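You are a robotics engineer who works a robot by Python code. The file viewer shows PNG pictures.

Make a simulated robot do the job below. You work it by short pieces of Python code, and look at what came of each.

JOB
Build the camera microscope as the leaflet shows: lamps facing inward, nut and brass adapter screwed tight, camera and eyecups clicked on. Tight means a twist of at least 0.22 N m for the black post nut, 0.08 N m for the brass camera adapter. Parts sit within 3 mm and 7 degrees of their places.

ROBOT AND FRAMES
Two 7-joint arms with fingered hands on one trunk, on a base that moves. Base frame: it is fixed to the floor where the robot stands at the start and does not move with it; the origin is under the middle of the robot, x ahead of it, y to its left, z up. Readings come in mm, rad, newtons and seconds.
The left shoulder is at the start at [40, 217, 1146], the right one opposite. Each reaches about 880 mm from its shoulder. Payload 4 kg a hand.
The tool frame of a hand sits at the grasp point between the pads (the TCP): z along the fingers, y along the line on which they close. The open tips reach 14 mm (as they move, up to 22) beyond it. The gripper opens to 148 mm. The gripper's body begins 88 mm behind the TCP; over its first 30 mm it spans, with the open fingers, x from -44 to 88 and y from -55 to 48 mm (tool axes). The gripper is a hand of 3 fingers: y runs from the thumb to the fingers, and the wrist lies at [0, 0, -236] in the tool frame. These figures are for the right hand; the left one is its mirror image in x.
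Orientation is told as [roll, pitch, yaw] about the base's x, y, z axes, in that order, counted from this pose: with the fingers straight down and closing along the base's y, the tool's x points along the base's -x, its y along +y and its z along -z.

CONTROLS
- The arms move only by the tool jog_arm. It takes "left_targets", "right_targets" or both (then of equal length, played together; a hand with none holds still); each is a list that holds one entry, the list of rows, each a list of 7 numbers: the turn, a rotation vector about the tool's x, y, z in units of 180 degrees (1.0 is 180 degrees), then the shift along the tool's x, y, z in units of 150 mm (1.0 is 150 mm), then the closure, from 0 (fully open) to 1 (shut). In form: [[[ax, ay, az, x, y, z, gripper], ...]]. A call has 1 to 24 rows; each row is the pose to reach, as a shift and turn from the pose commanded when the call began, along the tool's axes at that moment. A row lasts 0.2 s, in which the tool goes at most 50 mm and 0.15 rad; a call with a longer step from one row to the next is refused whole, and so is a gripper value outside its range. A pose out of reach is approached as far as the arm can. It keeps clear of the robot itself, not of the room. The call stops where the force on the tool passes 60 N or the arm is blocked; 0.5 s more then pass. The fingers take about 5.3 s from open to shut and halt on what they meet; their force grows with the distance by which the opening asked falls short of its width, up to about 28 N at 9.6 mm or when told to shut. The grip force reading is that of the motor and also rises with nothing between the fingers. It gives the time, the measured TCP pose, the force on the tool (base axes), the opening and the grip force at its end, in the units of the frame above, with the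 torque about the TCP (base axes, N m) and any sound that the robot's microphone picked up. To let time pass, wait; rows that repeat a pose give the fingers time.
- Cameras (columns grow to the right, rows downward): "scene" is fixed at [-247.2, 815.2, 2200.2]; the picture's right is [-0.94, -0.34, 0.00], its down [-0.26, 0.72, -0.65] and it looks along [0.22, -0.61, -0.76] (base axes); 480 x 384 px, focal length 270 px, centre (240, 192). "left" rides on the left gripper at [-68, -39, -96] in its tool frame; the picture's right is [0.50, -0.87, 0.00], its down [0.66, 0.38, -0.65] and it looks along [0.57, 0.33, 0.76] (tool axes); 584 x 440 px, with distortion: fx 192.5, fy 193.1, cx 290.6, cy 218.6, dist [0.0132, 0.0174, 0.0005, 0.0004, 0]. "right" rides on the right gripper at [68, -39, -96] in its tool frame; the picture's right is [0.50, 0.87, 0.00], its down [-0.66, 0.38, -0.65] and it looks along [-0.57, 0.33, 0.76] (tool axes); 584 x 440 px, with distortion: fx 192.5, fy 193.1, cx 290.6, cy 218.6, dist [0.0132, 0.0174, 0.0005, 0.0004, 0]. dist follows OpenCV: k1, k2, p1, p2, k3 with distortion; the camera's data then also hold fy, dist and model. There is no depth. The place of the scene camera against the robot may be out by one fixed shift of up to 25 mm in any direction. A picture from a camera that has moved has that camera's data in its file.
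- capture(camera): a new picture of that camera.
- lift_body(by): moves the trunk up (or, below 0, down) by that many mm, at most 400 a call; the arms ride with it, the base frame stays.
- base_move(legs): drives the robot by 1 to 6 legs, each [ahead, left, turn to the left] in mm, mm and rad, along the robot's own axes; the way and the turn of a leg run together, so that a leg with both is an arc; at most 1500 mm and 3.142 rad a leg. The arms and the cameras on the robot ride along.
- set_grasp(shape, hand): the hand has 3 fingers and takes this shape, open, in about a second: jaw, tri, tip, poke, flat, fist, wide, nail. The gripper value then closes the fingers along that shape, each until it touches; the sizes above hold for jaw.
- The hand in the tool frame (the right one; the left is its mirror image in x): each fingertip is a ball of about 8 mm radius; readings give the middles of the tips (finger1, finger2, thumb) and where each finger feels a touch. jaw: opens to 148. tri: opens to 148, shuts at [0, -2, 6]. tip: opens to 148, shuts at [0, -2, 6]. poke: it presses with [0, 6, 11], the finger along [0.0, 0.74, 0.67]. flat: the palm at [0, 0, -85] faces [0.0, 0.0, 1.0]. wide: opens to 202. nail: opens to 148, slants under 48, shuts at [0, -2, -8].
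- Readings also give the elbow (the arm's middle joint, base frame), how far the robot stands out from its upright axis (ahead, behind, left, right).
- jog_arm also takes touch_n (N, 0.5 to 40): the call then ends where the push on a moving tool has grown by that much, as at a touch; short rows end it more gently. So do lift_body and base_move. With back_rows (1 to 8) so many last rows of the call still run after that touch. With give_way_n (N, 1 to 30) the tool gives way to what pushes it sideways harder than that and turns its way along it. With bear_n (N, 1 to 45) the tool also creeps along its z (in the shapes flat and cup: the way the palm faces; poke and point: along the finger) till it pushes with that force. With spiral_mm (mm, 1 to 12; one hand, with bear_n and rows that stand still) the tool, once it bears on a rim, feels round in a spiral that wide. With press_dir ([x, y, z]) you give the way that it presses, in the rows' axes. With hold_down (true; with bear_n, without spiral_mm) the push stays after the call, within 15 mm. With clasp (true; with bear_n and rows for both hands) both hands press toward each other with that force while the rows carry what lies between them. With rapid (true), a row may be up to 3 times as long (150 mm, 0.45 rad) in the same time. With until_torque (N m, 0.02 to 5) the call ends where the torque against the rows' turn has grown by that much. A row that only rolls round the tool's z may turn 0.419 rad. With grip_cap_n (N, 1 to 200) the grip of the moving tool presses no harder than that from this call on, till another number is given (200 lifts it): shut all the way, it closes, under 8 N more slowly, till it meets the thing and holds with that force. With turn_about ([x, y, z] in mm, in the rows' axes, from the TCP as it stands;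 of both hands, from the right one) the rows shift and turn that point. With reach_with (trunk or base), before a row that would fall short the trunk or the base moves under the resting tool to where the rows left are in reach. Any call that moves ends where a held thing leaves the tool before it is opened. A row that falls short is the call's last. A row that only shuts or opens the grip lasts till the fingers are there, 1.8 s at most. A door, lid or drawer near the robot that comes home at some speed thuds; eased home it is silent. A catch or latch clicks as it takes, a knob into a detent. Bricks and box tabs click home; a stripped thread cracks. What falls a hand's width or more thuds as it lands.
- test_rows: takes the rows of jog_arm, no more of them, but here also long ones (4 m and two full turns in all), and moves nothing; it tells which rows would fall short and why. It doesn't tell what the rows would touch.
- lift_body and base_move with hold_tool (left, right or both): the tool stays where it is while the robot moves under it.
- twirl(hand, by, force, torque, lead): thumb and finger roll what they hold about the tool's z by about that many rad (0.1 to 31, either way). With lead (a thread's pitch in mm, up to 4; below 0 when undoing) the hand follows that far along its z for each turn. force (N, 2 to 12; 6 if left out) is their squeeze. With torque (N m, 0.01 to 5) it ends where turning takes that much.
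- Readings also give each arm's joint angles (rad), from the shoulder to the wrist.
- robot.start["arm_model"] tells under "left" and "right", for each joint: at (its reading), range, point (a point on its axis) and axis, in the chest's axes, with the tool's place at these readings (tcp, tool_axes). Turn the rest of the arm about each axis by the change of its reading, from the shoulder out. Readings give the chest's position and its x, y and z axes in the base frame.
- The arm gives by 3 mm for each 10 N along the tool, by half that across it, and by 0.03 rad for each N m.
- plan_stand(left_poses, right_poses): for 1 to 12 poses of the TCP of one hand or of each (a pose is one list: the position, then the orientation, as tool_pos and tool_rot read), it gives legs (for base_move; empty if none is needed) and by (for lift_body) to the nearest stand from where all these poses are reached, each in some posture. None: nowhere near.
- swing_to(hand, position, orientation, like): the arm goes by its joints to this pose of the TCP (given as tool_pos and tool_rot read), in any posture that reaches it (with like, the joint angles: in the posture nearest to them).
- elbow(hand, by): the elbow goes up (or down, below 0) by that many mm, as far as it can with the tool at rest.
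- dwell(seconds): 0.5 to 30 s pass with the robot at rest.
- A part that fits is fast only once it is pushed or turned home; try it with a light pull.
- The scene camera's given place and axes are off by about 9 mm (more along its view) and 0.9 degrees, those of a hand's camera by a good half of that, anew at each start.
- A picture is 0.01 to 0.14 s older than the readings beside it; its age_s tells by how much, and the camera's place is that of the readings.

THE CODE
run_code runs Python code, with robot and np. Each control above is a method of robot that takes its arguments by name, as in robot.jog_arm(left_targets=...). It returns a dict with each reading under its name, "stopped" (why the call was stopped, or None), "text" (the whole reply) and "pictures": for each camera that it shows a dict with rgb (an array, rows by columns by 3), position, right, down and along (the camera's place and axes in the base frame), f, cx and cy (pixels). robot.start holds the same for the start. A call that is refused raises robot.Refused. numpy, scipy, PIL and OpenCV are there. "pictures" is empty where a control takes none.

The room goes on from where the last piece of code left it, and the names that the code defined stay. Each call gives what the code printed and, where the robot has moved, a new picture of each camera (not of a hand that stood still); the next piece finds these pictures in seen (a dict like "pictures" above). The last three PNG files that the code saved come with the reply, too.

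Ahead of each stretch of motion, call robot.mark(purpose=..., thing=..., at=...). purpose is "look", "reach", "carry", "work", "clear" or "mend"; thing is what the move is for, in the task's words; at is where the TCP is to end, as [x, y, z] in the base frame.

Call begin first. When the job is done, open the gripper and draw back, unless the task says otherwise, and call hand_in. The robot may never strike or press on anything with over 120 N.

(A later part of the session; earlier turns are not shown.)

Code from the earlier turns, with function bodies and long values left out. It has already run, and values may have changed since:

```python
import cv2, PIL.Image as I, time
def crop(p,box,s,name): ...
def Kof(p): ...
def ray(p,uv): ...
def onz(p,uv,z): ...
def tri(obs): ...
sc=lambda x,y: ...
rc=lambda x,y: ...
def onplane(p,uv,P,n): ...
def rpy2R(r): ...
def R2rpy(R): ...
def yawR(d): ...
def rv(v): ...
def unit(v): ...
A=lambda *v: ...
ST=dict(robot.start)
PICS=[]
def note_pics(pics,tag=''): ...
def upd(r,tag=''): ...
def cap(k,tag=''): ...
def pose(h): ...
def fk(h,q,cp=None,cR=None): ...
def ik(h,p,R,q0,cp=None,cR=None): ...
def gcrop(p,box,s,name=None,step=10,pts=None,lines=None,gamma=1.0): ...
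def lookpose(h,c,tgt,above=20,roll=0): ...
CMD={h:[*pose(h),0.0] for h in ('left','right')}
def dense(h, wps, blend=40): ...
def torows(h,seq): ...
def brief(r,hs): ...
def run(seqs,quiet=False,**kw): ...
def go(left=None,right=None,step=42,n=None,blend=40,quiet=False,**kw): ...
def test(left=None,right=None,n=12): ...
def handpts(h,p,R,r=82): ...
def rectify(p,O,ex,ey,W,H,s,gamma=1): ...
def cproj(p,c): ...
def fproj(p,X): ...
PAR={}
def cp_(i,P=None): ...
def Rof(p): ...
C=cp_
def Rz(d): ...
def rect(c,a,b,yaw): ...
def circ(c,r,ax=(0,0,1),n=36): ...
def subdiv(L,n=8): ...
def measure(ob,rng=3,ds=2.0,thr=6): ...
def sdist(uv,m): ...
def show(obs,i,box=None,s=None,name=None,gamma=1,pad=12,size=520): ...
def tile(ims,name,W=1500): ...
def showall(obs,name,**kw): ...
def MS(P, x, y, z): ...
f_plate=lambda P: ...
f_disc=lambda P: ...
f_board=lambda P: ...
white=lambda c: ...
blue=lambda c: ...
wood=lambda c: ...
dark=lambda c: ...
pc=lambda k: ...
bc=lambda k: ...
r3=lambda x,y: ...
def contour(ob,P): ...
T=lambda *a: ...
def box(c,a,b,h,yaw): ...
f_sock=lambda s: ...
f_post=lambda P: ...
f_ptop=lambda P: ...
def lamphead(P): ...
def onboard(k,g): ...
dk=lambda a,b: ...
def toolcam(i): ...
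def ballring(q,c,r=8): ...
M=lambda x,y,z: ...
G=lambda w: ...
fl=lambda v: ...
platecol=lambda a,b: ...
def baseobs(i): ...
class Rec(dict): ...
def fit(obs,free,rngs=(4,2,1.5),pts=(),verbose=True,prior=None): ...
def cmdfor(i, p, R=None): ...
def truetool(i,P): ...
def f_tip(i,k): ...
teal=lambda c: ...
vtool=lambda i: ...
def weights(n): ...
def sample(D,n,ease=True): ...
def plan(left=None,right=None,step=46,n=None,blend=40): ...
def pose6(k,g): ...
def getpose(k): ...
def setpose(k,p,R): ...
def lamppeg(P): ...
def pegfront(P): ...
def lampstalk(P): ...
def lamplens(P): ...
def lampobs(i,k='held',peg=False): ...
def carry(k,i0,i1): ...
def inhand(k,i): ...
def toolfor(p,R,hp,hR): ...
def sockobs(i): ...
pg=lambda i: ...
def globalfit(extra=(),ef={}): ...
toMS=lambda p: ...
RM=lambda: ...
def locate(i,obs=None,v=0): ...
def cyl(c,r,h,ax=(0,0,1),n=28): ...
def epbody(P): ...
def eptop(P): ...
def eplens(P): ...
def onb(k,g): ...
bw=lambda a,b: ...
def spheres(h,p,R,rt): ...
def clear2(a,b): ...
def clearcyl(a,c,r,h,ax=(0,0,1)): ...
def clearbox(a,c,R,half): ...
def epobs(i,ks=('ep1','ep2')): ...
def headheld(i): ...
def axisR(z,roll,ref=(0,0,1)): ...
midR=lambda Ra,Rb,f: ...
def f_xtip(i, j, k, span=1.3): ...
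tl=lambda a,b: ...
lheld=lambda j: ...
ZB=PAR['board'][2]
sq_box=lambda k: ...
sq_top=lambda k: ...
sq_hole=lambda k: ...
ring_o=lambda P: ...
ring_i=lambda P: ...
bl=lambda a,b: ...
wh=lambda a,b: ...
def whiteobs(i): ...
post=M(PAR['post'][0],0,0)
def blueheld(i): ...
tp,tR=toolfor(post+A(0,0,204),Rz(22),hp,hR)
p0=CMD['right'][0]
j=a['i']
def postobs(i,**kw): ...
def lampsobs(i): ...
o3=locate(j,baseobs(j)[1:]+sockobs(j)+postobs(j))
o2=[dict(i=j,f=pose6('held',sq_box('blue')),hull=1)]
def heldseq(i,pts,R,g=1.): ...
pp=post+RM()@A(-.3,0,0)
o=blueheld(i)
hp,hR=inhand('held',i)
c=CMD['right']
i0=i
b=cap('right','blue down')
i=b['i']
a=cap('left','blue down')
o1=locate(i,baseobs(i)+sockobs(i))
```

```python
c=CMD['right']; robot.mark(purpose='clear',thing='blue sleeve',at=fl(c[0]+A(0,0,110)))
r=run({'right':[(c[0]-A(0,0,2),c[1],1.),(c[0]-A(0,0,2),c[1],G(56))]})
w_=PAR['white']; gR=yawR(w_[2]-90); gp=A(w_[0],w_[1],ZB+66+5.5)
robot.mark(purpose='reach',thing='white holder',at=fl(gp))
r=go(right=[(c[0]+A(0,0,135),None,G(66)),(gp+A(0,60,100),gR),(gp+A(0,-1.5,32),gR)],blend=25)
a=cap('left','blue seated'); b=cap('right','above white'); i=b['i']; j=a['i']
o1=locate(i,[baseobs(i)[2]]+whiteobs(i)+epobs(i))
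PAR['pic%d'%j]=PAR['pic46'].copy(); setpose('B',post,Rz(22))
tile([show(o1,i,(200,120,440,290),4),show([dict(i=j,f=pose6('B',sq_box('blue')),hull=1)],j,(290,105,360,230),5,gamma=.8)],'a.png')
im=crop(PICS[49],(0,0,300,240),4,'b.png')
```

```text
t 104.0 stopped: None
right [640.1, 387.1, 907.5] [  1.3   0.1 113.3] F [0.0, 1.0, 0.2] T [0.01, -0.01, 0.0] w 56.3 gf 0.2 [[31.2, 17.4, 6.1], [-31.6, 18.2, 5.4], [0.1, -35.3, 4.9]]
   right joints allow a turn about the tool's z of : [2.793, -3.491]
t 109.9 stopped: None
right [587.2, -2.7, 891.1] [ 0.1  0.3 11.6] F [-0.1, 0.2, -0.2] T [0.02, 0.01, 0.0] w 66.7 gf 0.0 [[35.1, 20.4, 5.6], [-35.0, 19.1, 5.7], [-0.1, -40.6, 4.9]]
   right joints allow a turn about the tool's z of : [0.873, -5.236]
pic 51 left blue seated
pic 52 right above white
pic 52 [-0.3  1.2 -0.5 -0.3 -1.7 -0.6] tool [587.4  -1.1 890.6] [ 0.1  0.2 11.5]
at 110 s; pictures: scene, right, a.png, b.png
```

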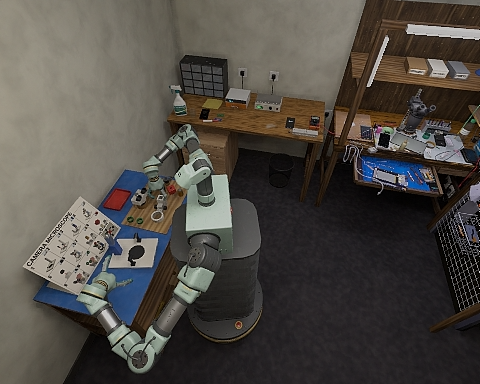

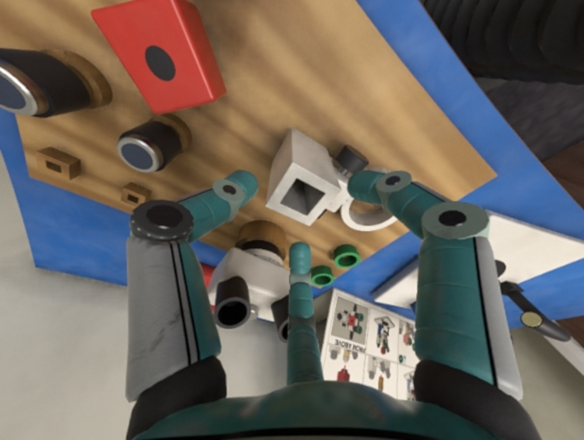

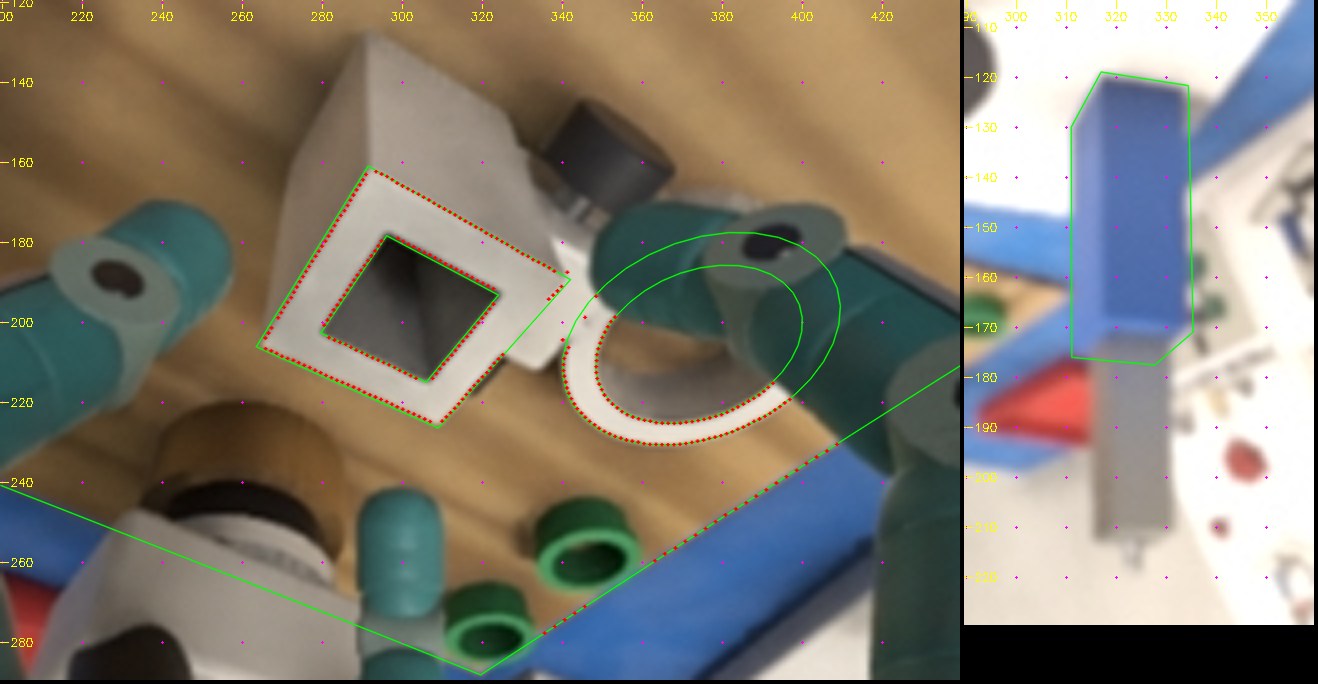

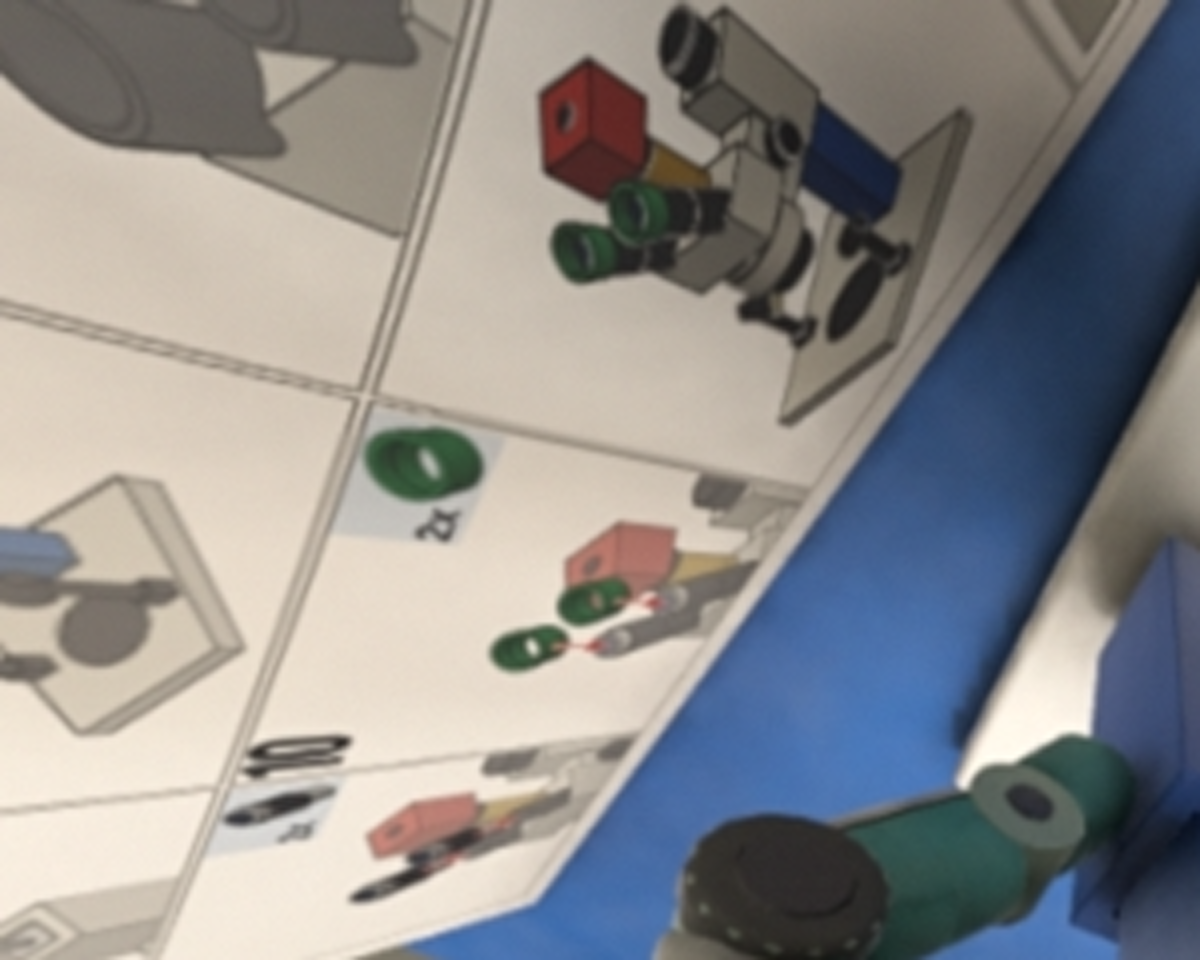

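```python
pc_,Rc_=cmdfor(i,gp+gR@A(0,.5,0),gR)
r=go(right=[(pc_,Rc_,G(66))],n=2,quiet=True)
r=go(right=[(None,None,1.0)],n=1,grip_cap_n=20)
c=CMD['right']; robot.mark(purpose='carry',thing='white holder onto the post',at=fl(post+A(0,0,172)))
assert len(ST['right_touch'])==3 and 38<ST['right_grip_width']<52
r=run({'right':[(c[0]+A(0,0,z),c[1],1.) for z in (3,9,17,25)]})
b=cap('right','white lifted'); i=b['i']; o1=locate(i,[baseobs(i)[2]]+epobs(i))
p,R=vtool(i); setpose('held',p+R@A(0,0,71.5),Rz(w_[2]))
nt=lambda a,b:not teal(a) and not teal(b)
def whiteheld(i): return [dict(i=i,f=pose6('held',sq_box('white')),hull=1,col=nt,thr=4)]+[dict(i=i,f=pose6('held',g),col=lambda a,b:a.min()>120 and a.sum()>b.sum()+40 and not teal(b) and not teal(a)) for g in (sq_top('white'),sq_hole('white'),ring_o,ring_i)]
PAR['white'][3]=42.1; PAR['white'][5]=25
o=whiteheld(i); fit(o,{'held':[2,2,2,5,5,5]},rngs=(5,3,2,1.5)); hp,hR=inhand('held',i)
show(o,i,(220,120,440,290),5,'a.png');pass
```

```text
t 113.0 stopped: None
right [587.8, -1.3, 857.8] [ 0.3 -0.2 11.5] F [0.0, -0.9, -0.6] T [0.07, 0.01, -0.03] w 42.2 gf 20.1 [[26.9, 11.1, 5.1], [-24.4, 11.0, 5.3], [-0.4, -23.9, 3.8]]
   left_mean force : [-0.08, -0.12, -0.01]
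   right_mean force : [0.05, -0.13, 0.1]
   right_touch : [[22.0, 11.8, 5.1], [-20.0, 11.1, 4.7], [-0.6, -18.2, 4.7]]
   right joints allow a turn about the tool's z of : [0.873, -5.236]
t 114.3 stopped: None
right [587.5, -1.5, 884.3] [ 0.1 -0.2 11.6] F [0.4, -1.0, -4.0] T [-0.14, -0.05, -0.02] w 40.9 gf 20.5 [[27.1, 13.4, 5.8], [-25.2, 13.3, 5.1], [0.3, -21.2, 3.7]]
   right_touch : [[21.4, 13.9, 5.3], [-20.2, 12.6, 5.0], [0.7, -15.7, 4.2]]
   right joints allow a turn about the tool's z of : [0.873, -5.236]
pic 53 right white lifted
pic 53 [ 0.3 -0.2 -0.5 -0.4 -1.4 -0.3] tool [587.6   0.8 884.2] [-0.1 -0.3 11.5]
held [588.1  -0.2 810.4   0.6   1.4   2.1] sd [0.1 0.2 0.2 0.1 0.1 0.1]
rms [(53, 88, 0.32), (53, 42, 0.34), (53, 39, 0.51), (53, 14, 0.51), (53, 25, 0.64)]
held world [588.091  -0.217 810.396] [  0.614   1.391 103.504] axis [0.005 0.026 1.   ] in tool [ 0.058 -1.041 73.839] [-0.015  0.024 -1.   ]
at 114 s; pictures: scene, right, a.png
```

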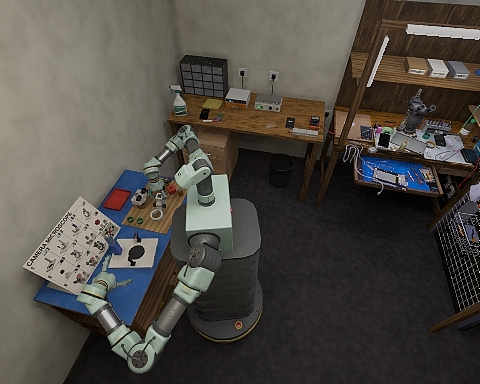

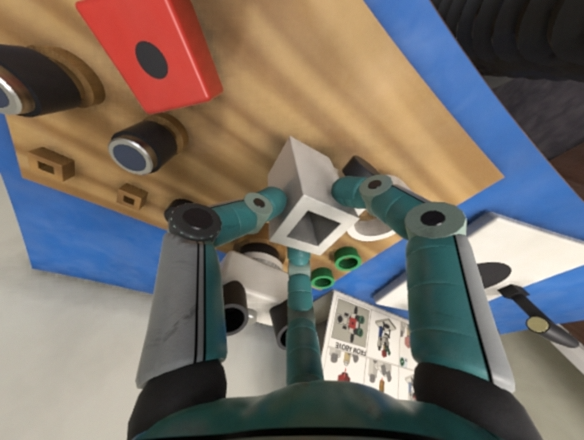

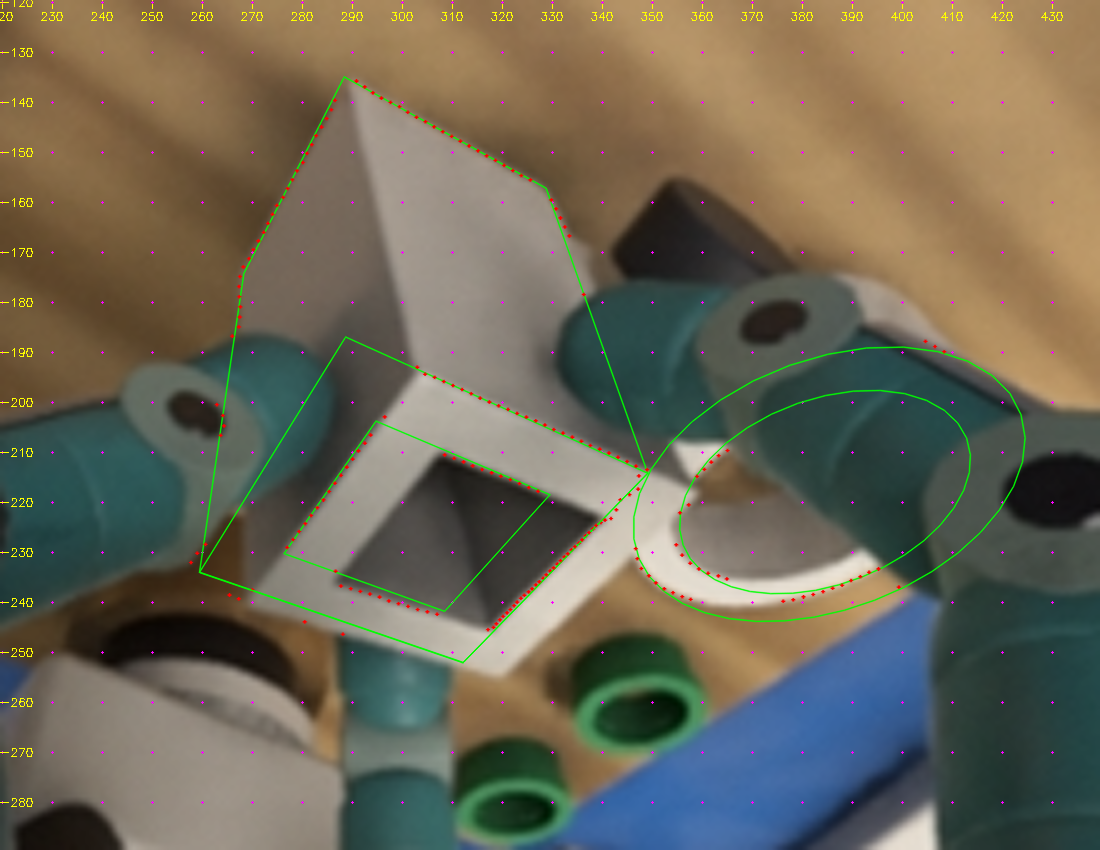

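```python
def nearestpts(i,f,uvs):
    X=fproj(C(i),f(PAR)); out=[]
    for uv in uvs:
        k=int(np.argmin(np.linalg.norm(X-A(uv),axis=1))); out.append((i,(lambda P,k=k:f(P)[k]),uv))
    return out
pts=nearestpts(i,pose6('held',sq_top('white')),[(302.5,193),(268.5,240),(319,255)])+nearestpts(i,pose6('held',sq_box('white')),[(289.5,135)])
fit([],{'held':[5,5,3,8,8,5]},rngs=(1,),pts=pts,verbose=0); fit(o,{'held':[2,2,2,5,5,5]},rngs=(3,2,1.5)); hp,hR=inhand('held',i)
r=upd(robot.dwell(seconds=1.5)); brief(r,['right'])
i0=i; b=cap('right','white lifted'); i=b['i']; PAR['pic%d'%i]=PAR['pic%d'%i0].copy(); carry('held',i0,i)
o=whiteheld(i); fit(o,{'held':[2,2,2,5,5,5]},rngs=(3,2,1.5)); hp,hR=inhand('held',i)
show(o,i,(220,120,440,290),5,'a.png');pass
```

```text
held [587.3  -1.2 814.2  -0.3   6.6   0.2] sd [0.1 0.1 0.2 0.1 0.1 0.1]
rms [(53, 112, 0.09), (53, 85, 0.06), (53, 60, 0.09), (53, 30, 0.13), (53, 25, 0.16)]
held world [587.29  -1.22 814.2 ] [ -0.288   6.624 101.559] axis [-0.028  0.112  0.993] in tool [ 1.024 -1.868 70.031] [ 0.     0.114 -0.993]
t 115.8 stopped: None
right [587.6, -1.2, 884.4] [ 0.1 -0.2 11.6] F [0.0, -0.5, -3.4] T [-0.13, -0.03, -0.05] w 40.7 gf 20.0 [[27.1, 13.4, 5.8], [-25.2, 13.3, 5.1], [-0.1, -20.5, 4.3]]
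   left_mean force : [-0.02, 0.12, -0.03]
   right_mean force : [0.0, 0.21, -4.01]
   right_touch : [[21.0, 13.3, 4.4], [-19.8, 13.3, 5.5], [-0.1, -15.7, 3.9]]
pic 54 right white lifted
held [587.4  -0.6 814.1  -0.   -0.4  -0.2] sd [0.1 0.1 0.2 0.1 0.1 0.1]
rms [(54, 115, 0.1), (54, 95, 0.08), (54, 63, 0.06), (54, 31, 0.14), (54, 27, 0.18)]
held world [587.426  -0.568 814.133] [ -0.355   6.249 101.352] axis [-0.027  0.105  0.994] in tool [ 0.932 -1.49  70.194] [ 0.001  0.108 -0.994]
at 116 s; pictures: scene, a.png
```

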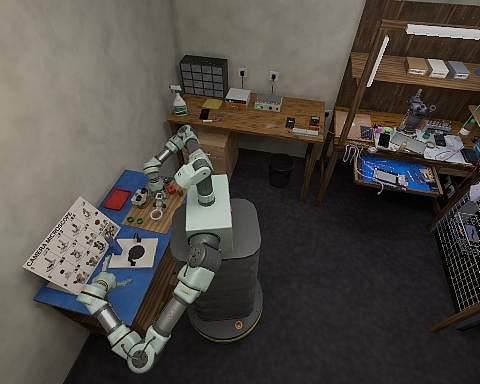

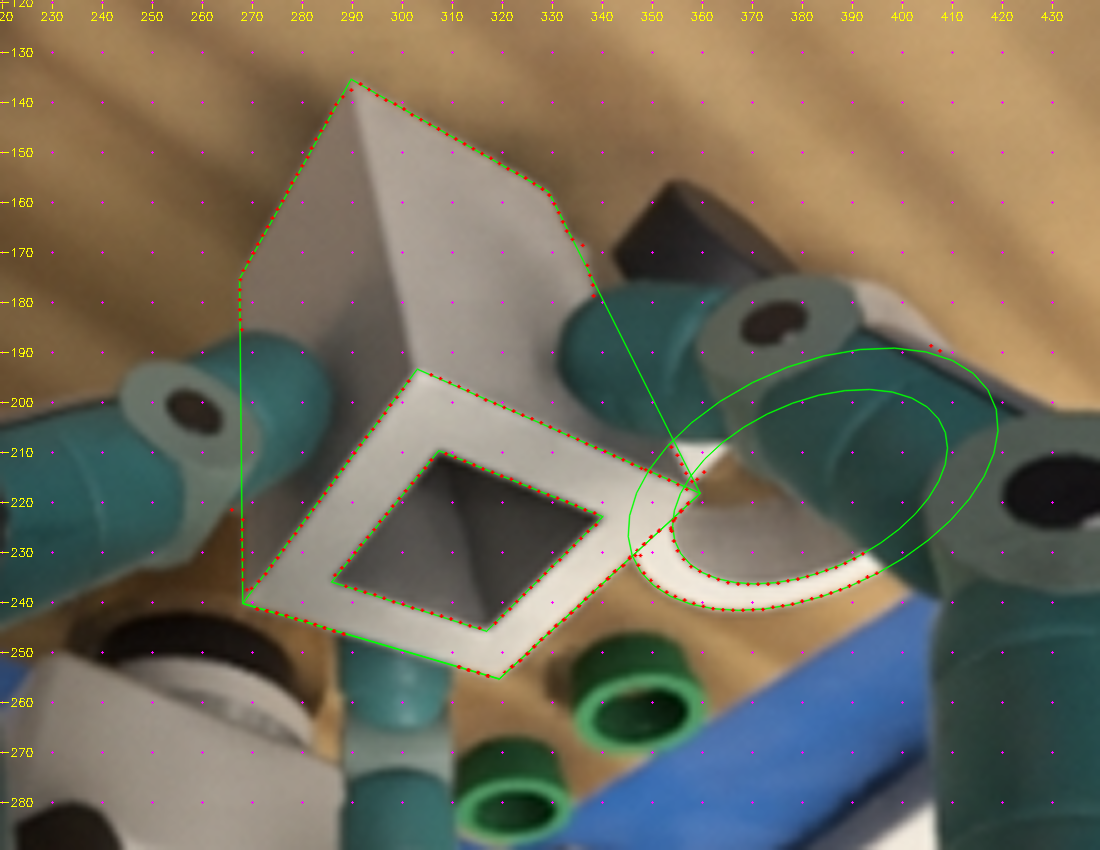

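```python
tp,tR=toolfor(post+A(0,0,205),Rz(202),hp,hR); p0=CMD['right'][0]; R0c=CMD['right'][1]
wp=[(p0+A(0,10,90),midR(R0c,tR,.1)),(tp+A(-5,-130,20),midR(R0c,tR,.85)),(tp+A(0,-1,0),tR)]
print(len(plan(right=wp,step=36)['right']))
r=go(right=wp,n=24)
i0=i; a=cap('left','white over post'); b=cap('right','white over post'); i=b['i']; j=a['i']
def blueobs(i): return [dict(i=i,f=pose6('B',sq_box('blue')),hull=1,col=lambda a,b:a[2]>a[0]+15 and b.min()>150)]
o1=locate(i,baseobs(i)+sockobs(i)+blueobs(i)); carry('held',i0,i)
o=whiteheld(i); fit(o,{'held':[2,2,2,5,5,5]},rngs=(4,3,2,1.5)); hp,hR=inhand('held',i); print(toMS(getpose('held')[0]),PAR['post'])
o3=locate(j,baseobs(j)[1:]+sockobs(j)+postobs(j,keep=lambda u,v:v>178)+blueobs(j)); o2=[dict(i=j,f=pose6('held',g),hull=1) for g in(sq_box('white'),ring_o)]
tile([show(o+o1,i,(230,60,400,270),4),show(o2+o3,j,(230,190,360,290),6)],'a.png')
```

```text
22
t 121.9 stopped: None
right [643.8, 386.5, 1074.1] [  6.2   0.1 112.5] F [0.0, 0.5, -4.0] T [0.09, -0.1, 0.0] w 39.4 gf 20.0 [[27.1, 13.4, 5.8], [-25.2, 13.3, 5.1], [-0.2, -22.0, 4.0]]
   right_touch : [[22.4, 13.5, 5.5], [-21.0, 11.9, 5.0], [-0.4, -16.3, 4.6]]
   right joints allow a turn about the tool's z of : [3.142, -3.316]
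pic 55 left white over post
pic 56 right white over post
pic 56 [ 1.4  0.5  0.1 -0.7  0.6 -0.3] tool [ 641.8  387.3 1073.1] [  6.3   0.1 112.5]
held [ 637.7  384.3 1003.5    0.1    1.1   -1. ] sd [0.2 0.1 0.1 0.1 0.1 0.1]
rms [(56, 107, 0.14), (56, 91, 0.13), (56, 60, 0.09), (56, 28, 0.13), (56, 25, 0.13)]
held world [ 637.731  384.304 1003.545] [   0.138    1.004 -158.675] axis [-0.017 -0.004  1.   ] in tool [ 1.118 -2.687 69.675] [-0.001  0.127 -0.992]
[ 84.214  -1.681 202.609] [ 84.598   0.     23.522 177.052]
pic 55 [ 1.2 -1.3 -0.7 -0.7  2.4  1.3] tool [ 447.9  561.9 1026.2] [ 24.   35.2 162.4]
at 122 s; pictures: scene, right, a.png
```

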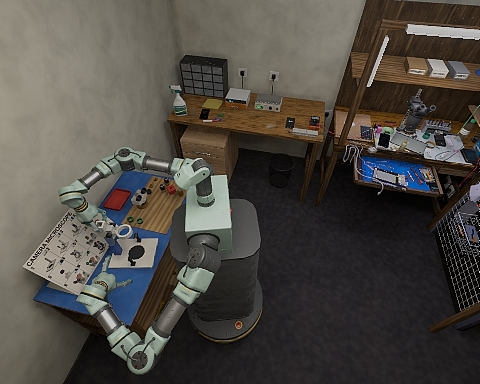

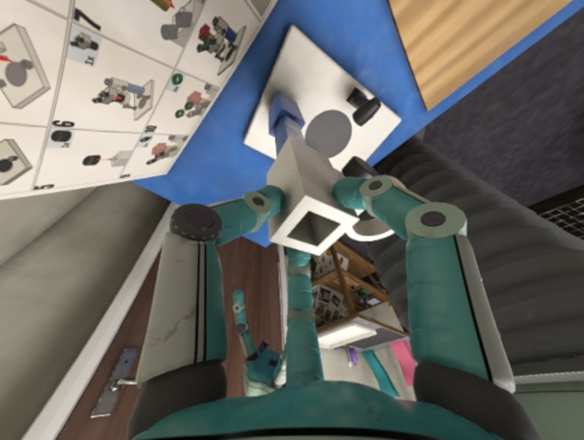

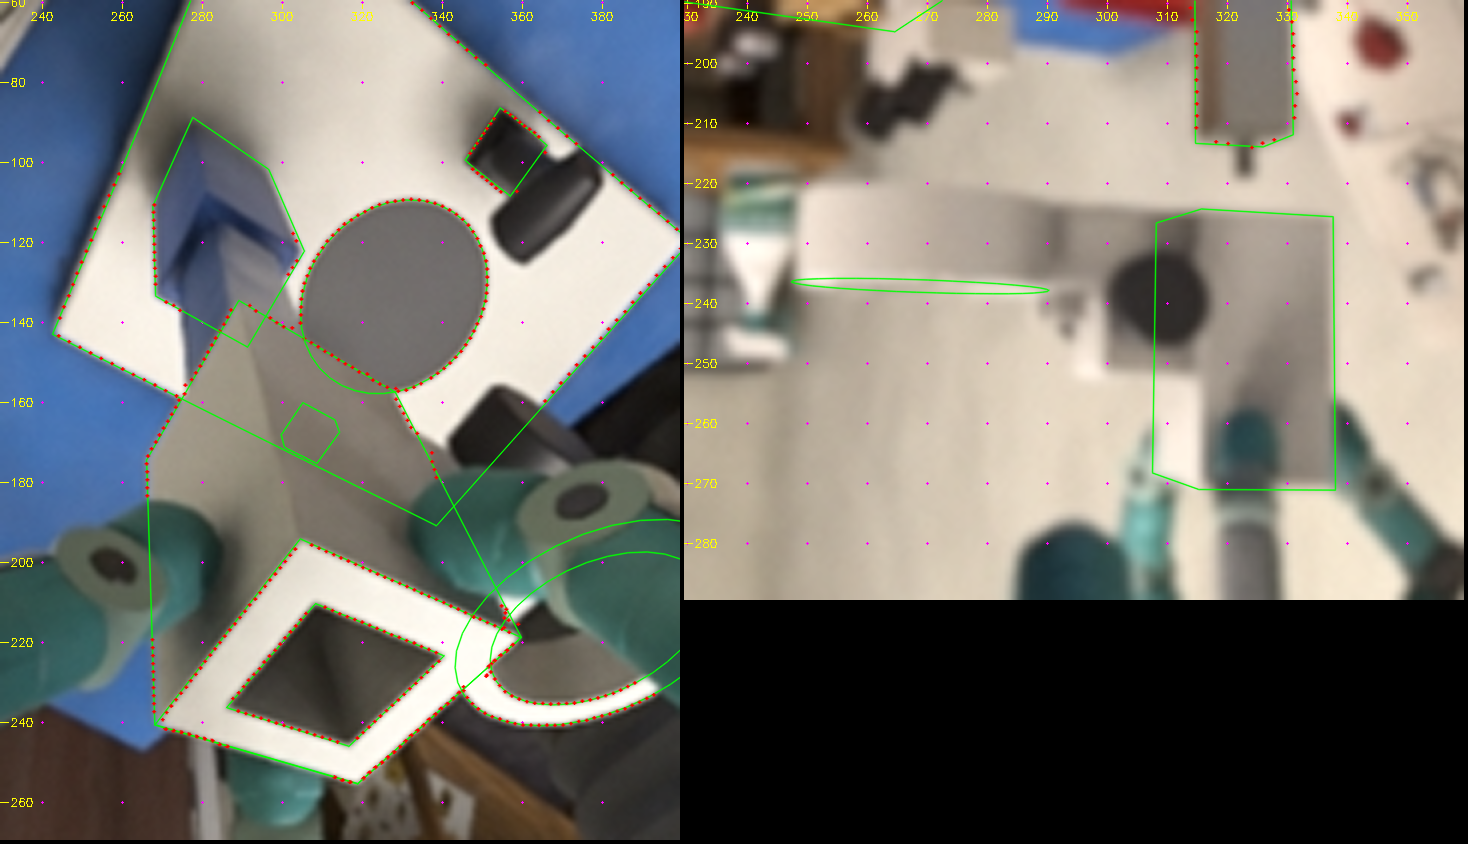

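```python
pp=post+RM()@A(-.4,-.3,0)
r=run({'right':heldseq(i,[pp+A(0,0,z) for z in (195,188,182,177,172,165,150,135,120,108,102,98,95)],Rz(202))},touch_n=4)
i0=i; a=cap('left','white on post'); b=cap('right','white on post'); i=b['i']; j=a['i']
o1=locate(i,baseobs(i)+sockobs(i)+blueobs(i)); carry('held',i0,i)
o=whiteheld(i); fit(o,{'held':[2,2,2,5,5,5]},rngs=(4,3,2,1.5)); hp,hR=inhand('held',i); print(toMS(getpose('held')[0]))
tile([show(o+o1,i,(230,60,400,270),4),gcrop(a,(230,140,360,250),6)],'a.png')
```

```text
t 127.2 stopped: stopped in row 13 (right hand): the force on the tool changed by as much as was asked; the commanded pose now lies on the row's line, as far along as the tool got
right [643.2, 388.8, 969.7] [  7.1  -0.3 113. ] F [0.0, 0.1, -2.6] T [0.02, -0.13, -0.01] w 39.7 gf 19.4 [[27.1, 13.4, 5.8], [-25.2, 13.3, 5.1], [-0.2, -22.0, 4.0]]
   right_touch : [[22.1, 13.7, 5.7], [-20.4, 12.4, 4.5], [-0.3, -15.2, 4.7]]
   right joints allow a turn about the tool's z of : [2.967, -3.316]
   stopped in row 13 (right hand) : the force on the tool changed by as much as was asked; the commanded pose now lies on the row's line, as far along as the tool got
pic 57 left white on post
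pic 58 right white on post
pic 58 [ 1.5  1.1 -0.6 -1.3  1.1 -0.3] tool [642.2 390.1 969.8] [  7.   -0.3 112.9]
held [637.3 387.  900.5   0.1   0.1  -0.1] sd [0.2 0.1 0.1 0.1 0.1 0.1]
rms [(58, 113, 0.13), (58, 92, 0.12), (58, 60, 0.27), (58, 28, 0.11), (58, 23, 0.08)]
held world [637.318 387.018 900.478] [  -0.092    0.404 -158.326] axis [-0.006 -0.004  1.   ] in tool [ 1.324 -2.826 69.504] [-0.004  0.129 -0.992]
[84.847  0.99  99.542]
at 127 s; pictures: scene, right, a.png
```

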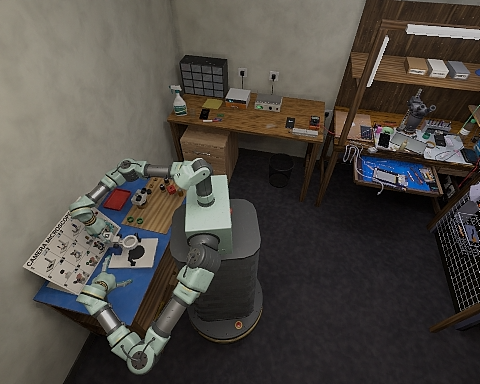

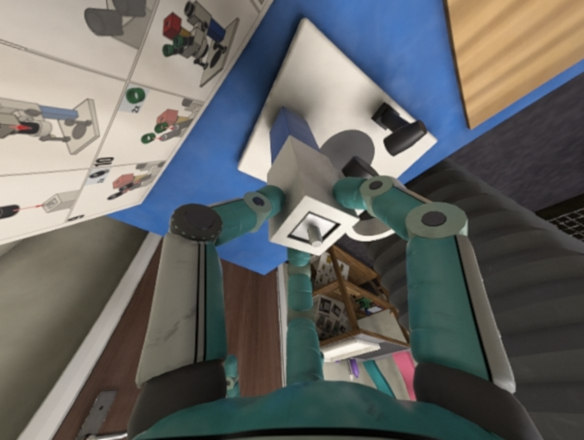

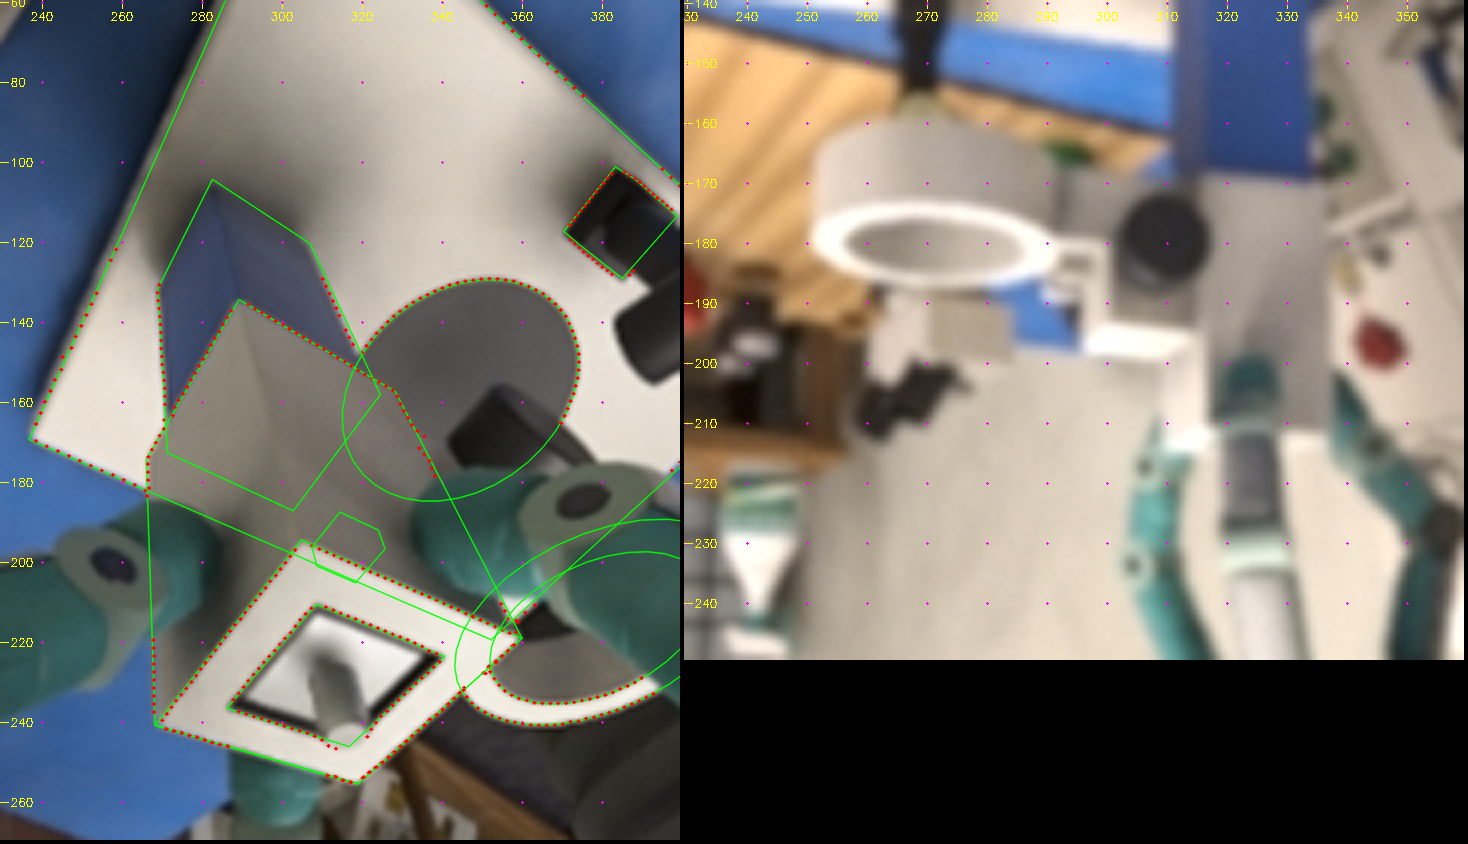

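```python
setpose('W',post+A(0,0,100),Rz(202))
PAR['nut']=A(733.2,-57.1,15.5,15)
f_nut=lambda P:cyl((P['nut'][0],P['nut'][1],P['board'][2]),P['nut'][2],P['nut'][3]); f_nuttop=lambda P:circ((P['nut'][0],P['nut'][1],P['board'][2]+P['nut'][3]),P['nut'][2])
ON=[dict(i=i,f=f_nut,hull=1,col=lambda a,b:a.max()<115 and abs(a[0]-a[2])<22 and b[0]>b[2]+18,ds=1.5) for i in (1,3,9,11,18,19,20,26)]
fit(ON,{'nut':[3,3,3,4]},rngs=(3,2,1.5))
PAR['brass']=A(524.6,-119.2,15,45,10,54)
f_br=lambda P:cyl((P['brass'][0],P['brass'][1],P['board'][2]),P['brass'][2],P['brass'][3]); f_brtop=lambda P:circ((P['brass'][0],P['brass'][1],P['board'][2]+P['brass'][5]),P['brass'][4])
brs=lambda c:c[2]<.42*c[0] and c[0]>40
OBR=[dict(i=i,f=f_br,hull=1,col=lambda a,b:brs(a) and not brs(b),ds=1.5) for i in (1,3,26,30,43,44,45)]+[dict(i=i,f=f_brtop,col=lambda a,b:a.min()>140 and a.sum()>b.sum()+50,ds=1.5) for i in (1,3,9,43,44,45)]
fit(OBR,{'brass':[3,3,3,5,2,4]},rngs=(5,3,2,1.5))
tile([show(ON,i,size=300) for i in (9,18,19,26)]+[show(OBR,i,size=360) for i in (1,26,30,43,44,45)],'a.png')
q=C(49); v=q['position']-post; v[2]=0; v=unit(v); ex=np.cross([0,0,1],v)
im=rectify(q,post+A(0,0,198)-ex*15+v*2.5,ex,A(0,0,-1),30,25,30)
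for k in range(0,25): cv2.line(im,(0,k*30),(25,k*30),(255,255,0),1); cv2.putText(im,str(198-k),(28,k*30+4),0,.4,(255,255,0),1)
q=C(58); v=q['position']-post; v[2]=0; v=unit(v); ex=np.cross([0,0,1],v)
im2=rectify(q,post+A(0,0,198)-ex*10,ex,A(0,0,-1),20,25,30)
tile([im,im2],'b.png',W=1600)
c2=A(879,263,1050); 
tile([crop(PICS[48],(0,0,290,200),5,'c.png')],'c.png')
```

```text
nut [734.8 -57.9  18.1  16.5] sd [0.1 0.1 0.1 0.2]
rms [(1, 31, 0.26), (3, 28, 0.22), (9, 51, 0.19), (11, 46, 0.18), (18, 77, 0.45), (19, 94, 0.31), (20, 89, 0.34), (26, 53, 0.09)]
brass [ 525.5 -119.7   16.6   44.2   10.5   55.7] sd [0.  0.  0.  0.3 0.  0.1]
rms [(1, 45, 0.35), (3, 23, 0.27), (26, 81, 0.34), (30, 31, 0.29), (43, 85, 0.27), (44, 80, 0.42), (45, 82, 0.42), (9, 25, 0.11), (43, 85, 0.14), (44, 114, 0.23), (45, 81, 0.41)]
at 127 s; pictures: a.png, b.png, c.png
```

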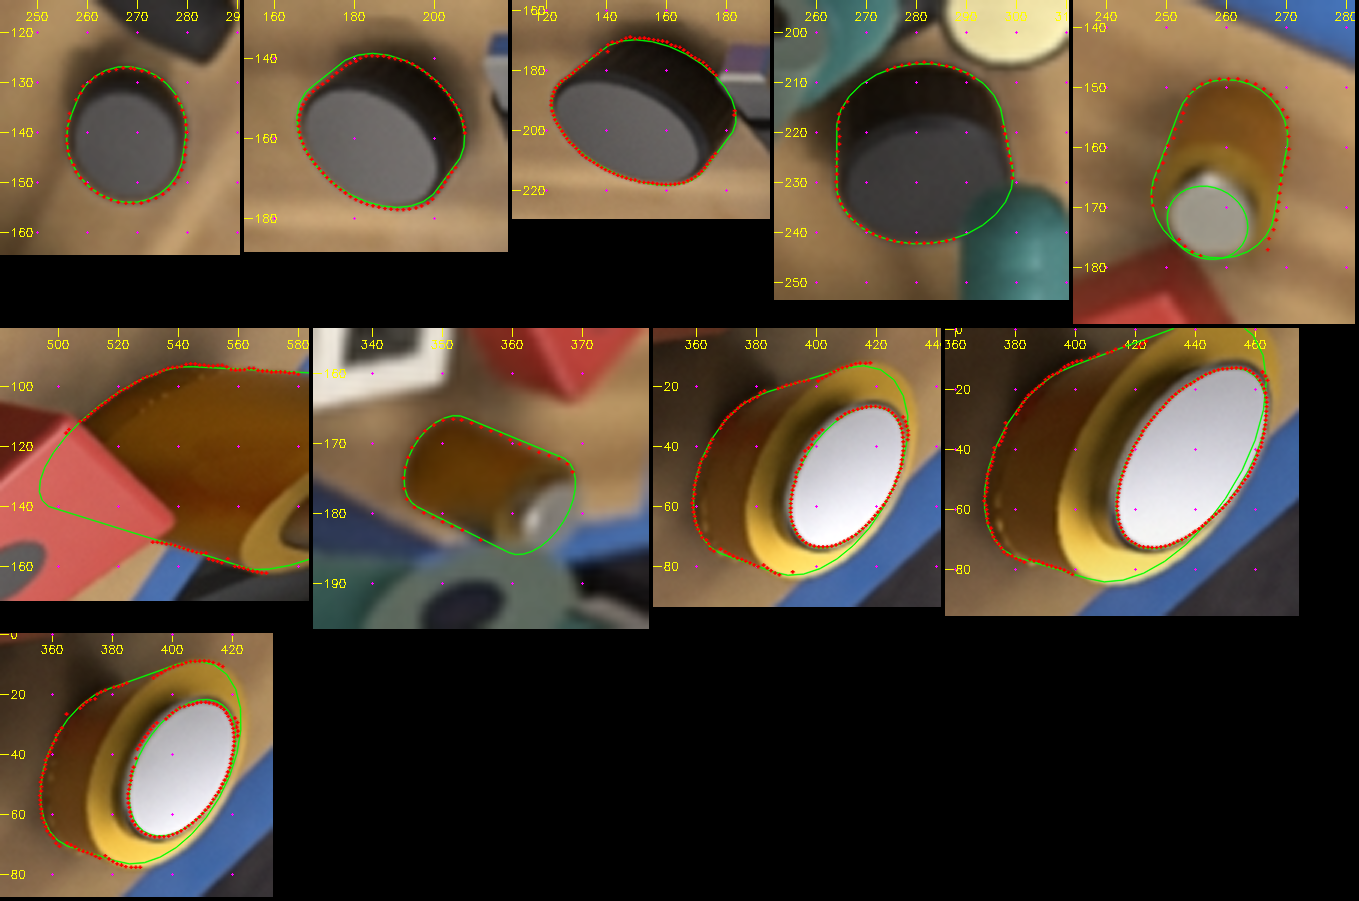

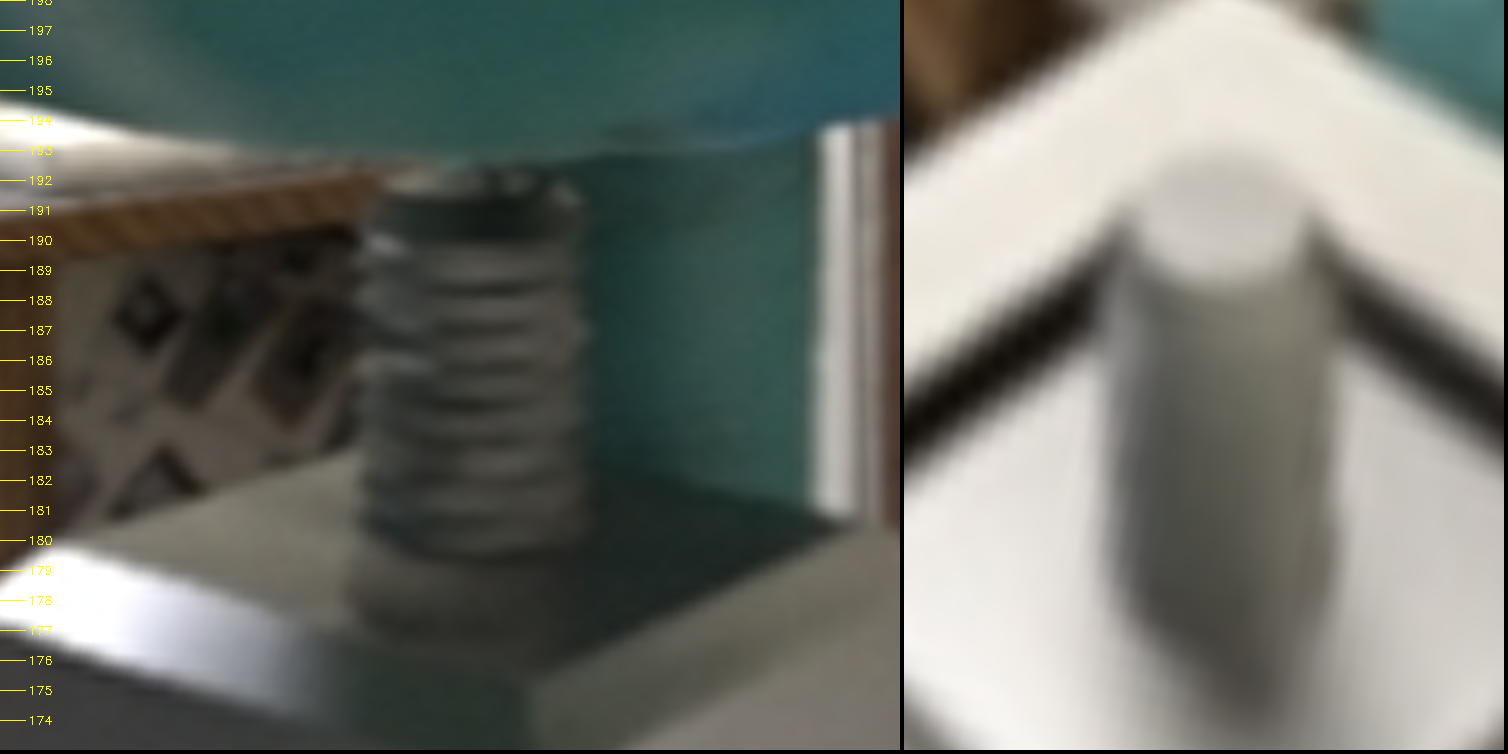

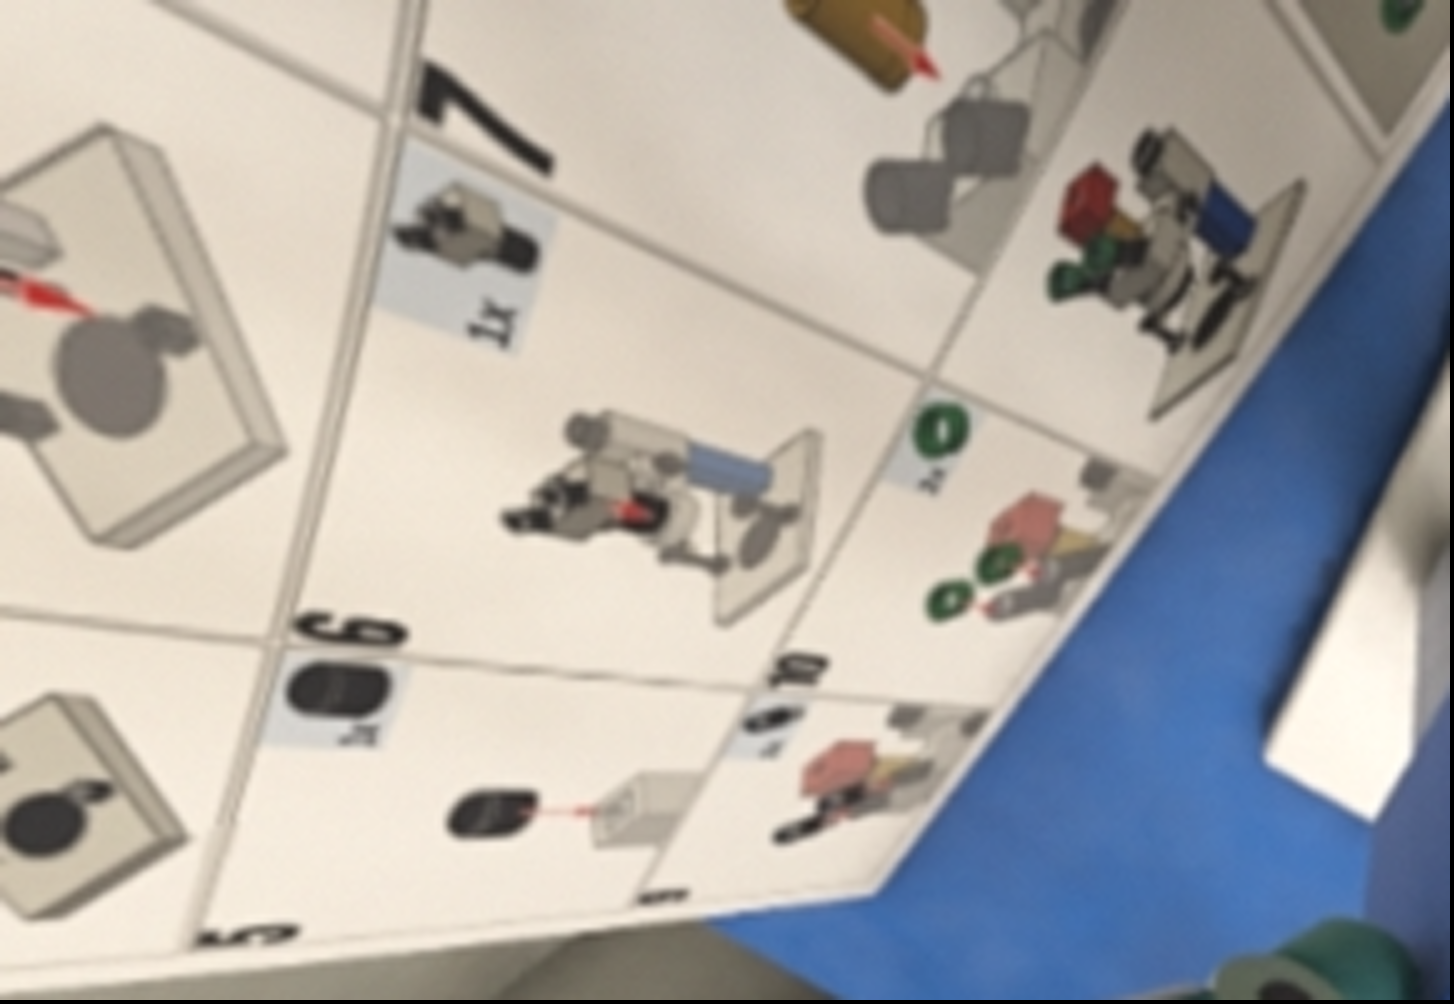

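```python
tile([gcrop(PICS[30],(280,0,410,95),6,gamma=.7),gcrop(PICS[9],(200,165,285,270),6,gamma=.7),gcrop(PICS[11],(205,215,300,350),5,gamma=.7),gcrop(PICS[3],(262,205,318,258),9,gamma=.7),gcrop(PICS[52],(200,215,300,345),5,gamma=.7)],'a.png')
tile([gcrop(PICS[18],(0,115,145,290),4,gamma=.7),gcrop(PICS[43],(0,0,120,50),6,gamma=.7),gcrop(PICS[27],(280,260,390,390),5,gamma=.7),gcrop(PICS[51],(250,168,292,216),12,gamma=.7)],'b.png')
```

```text
at 127 s; pictures: a.png, b.png
```

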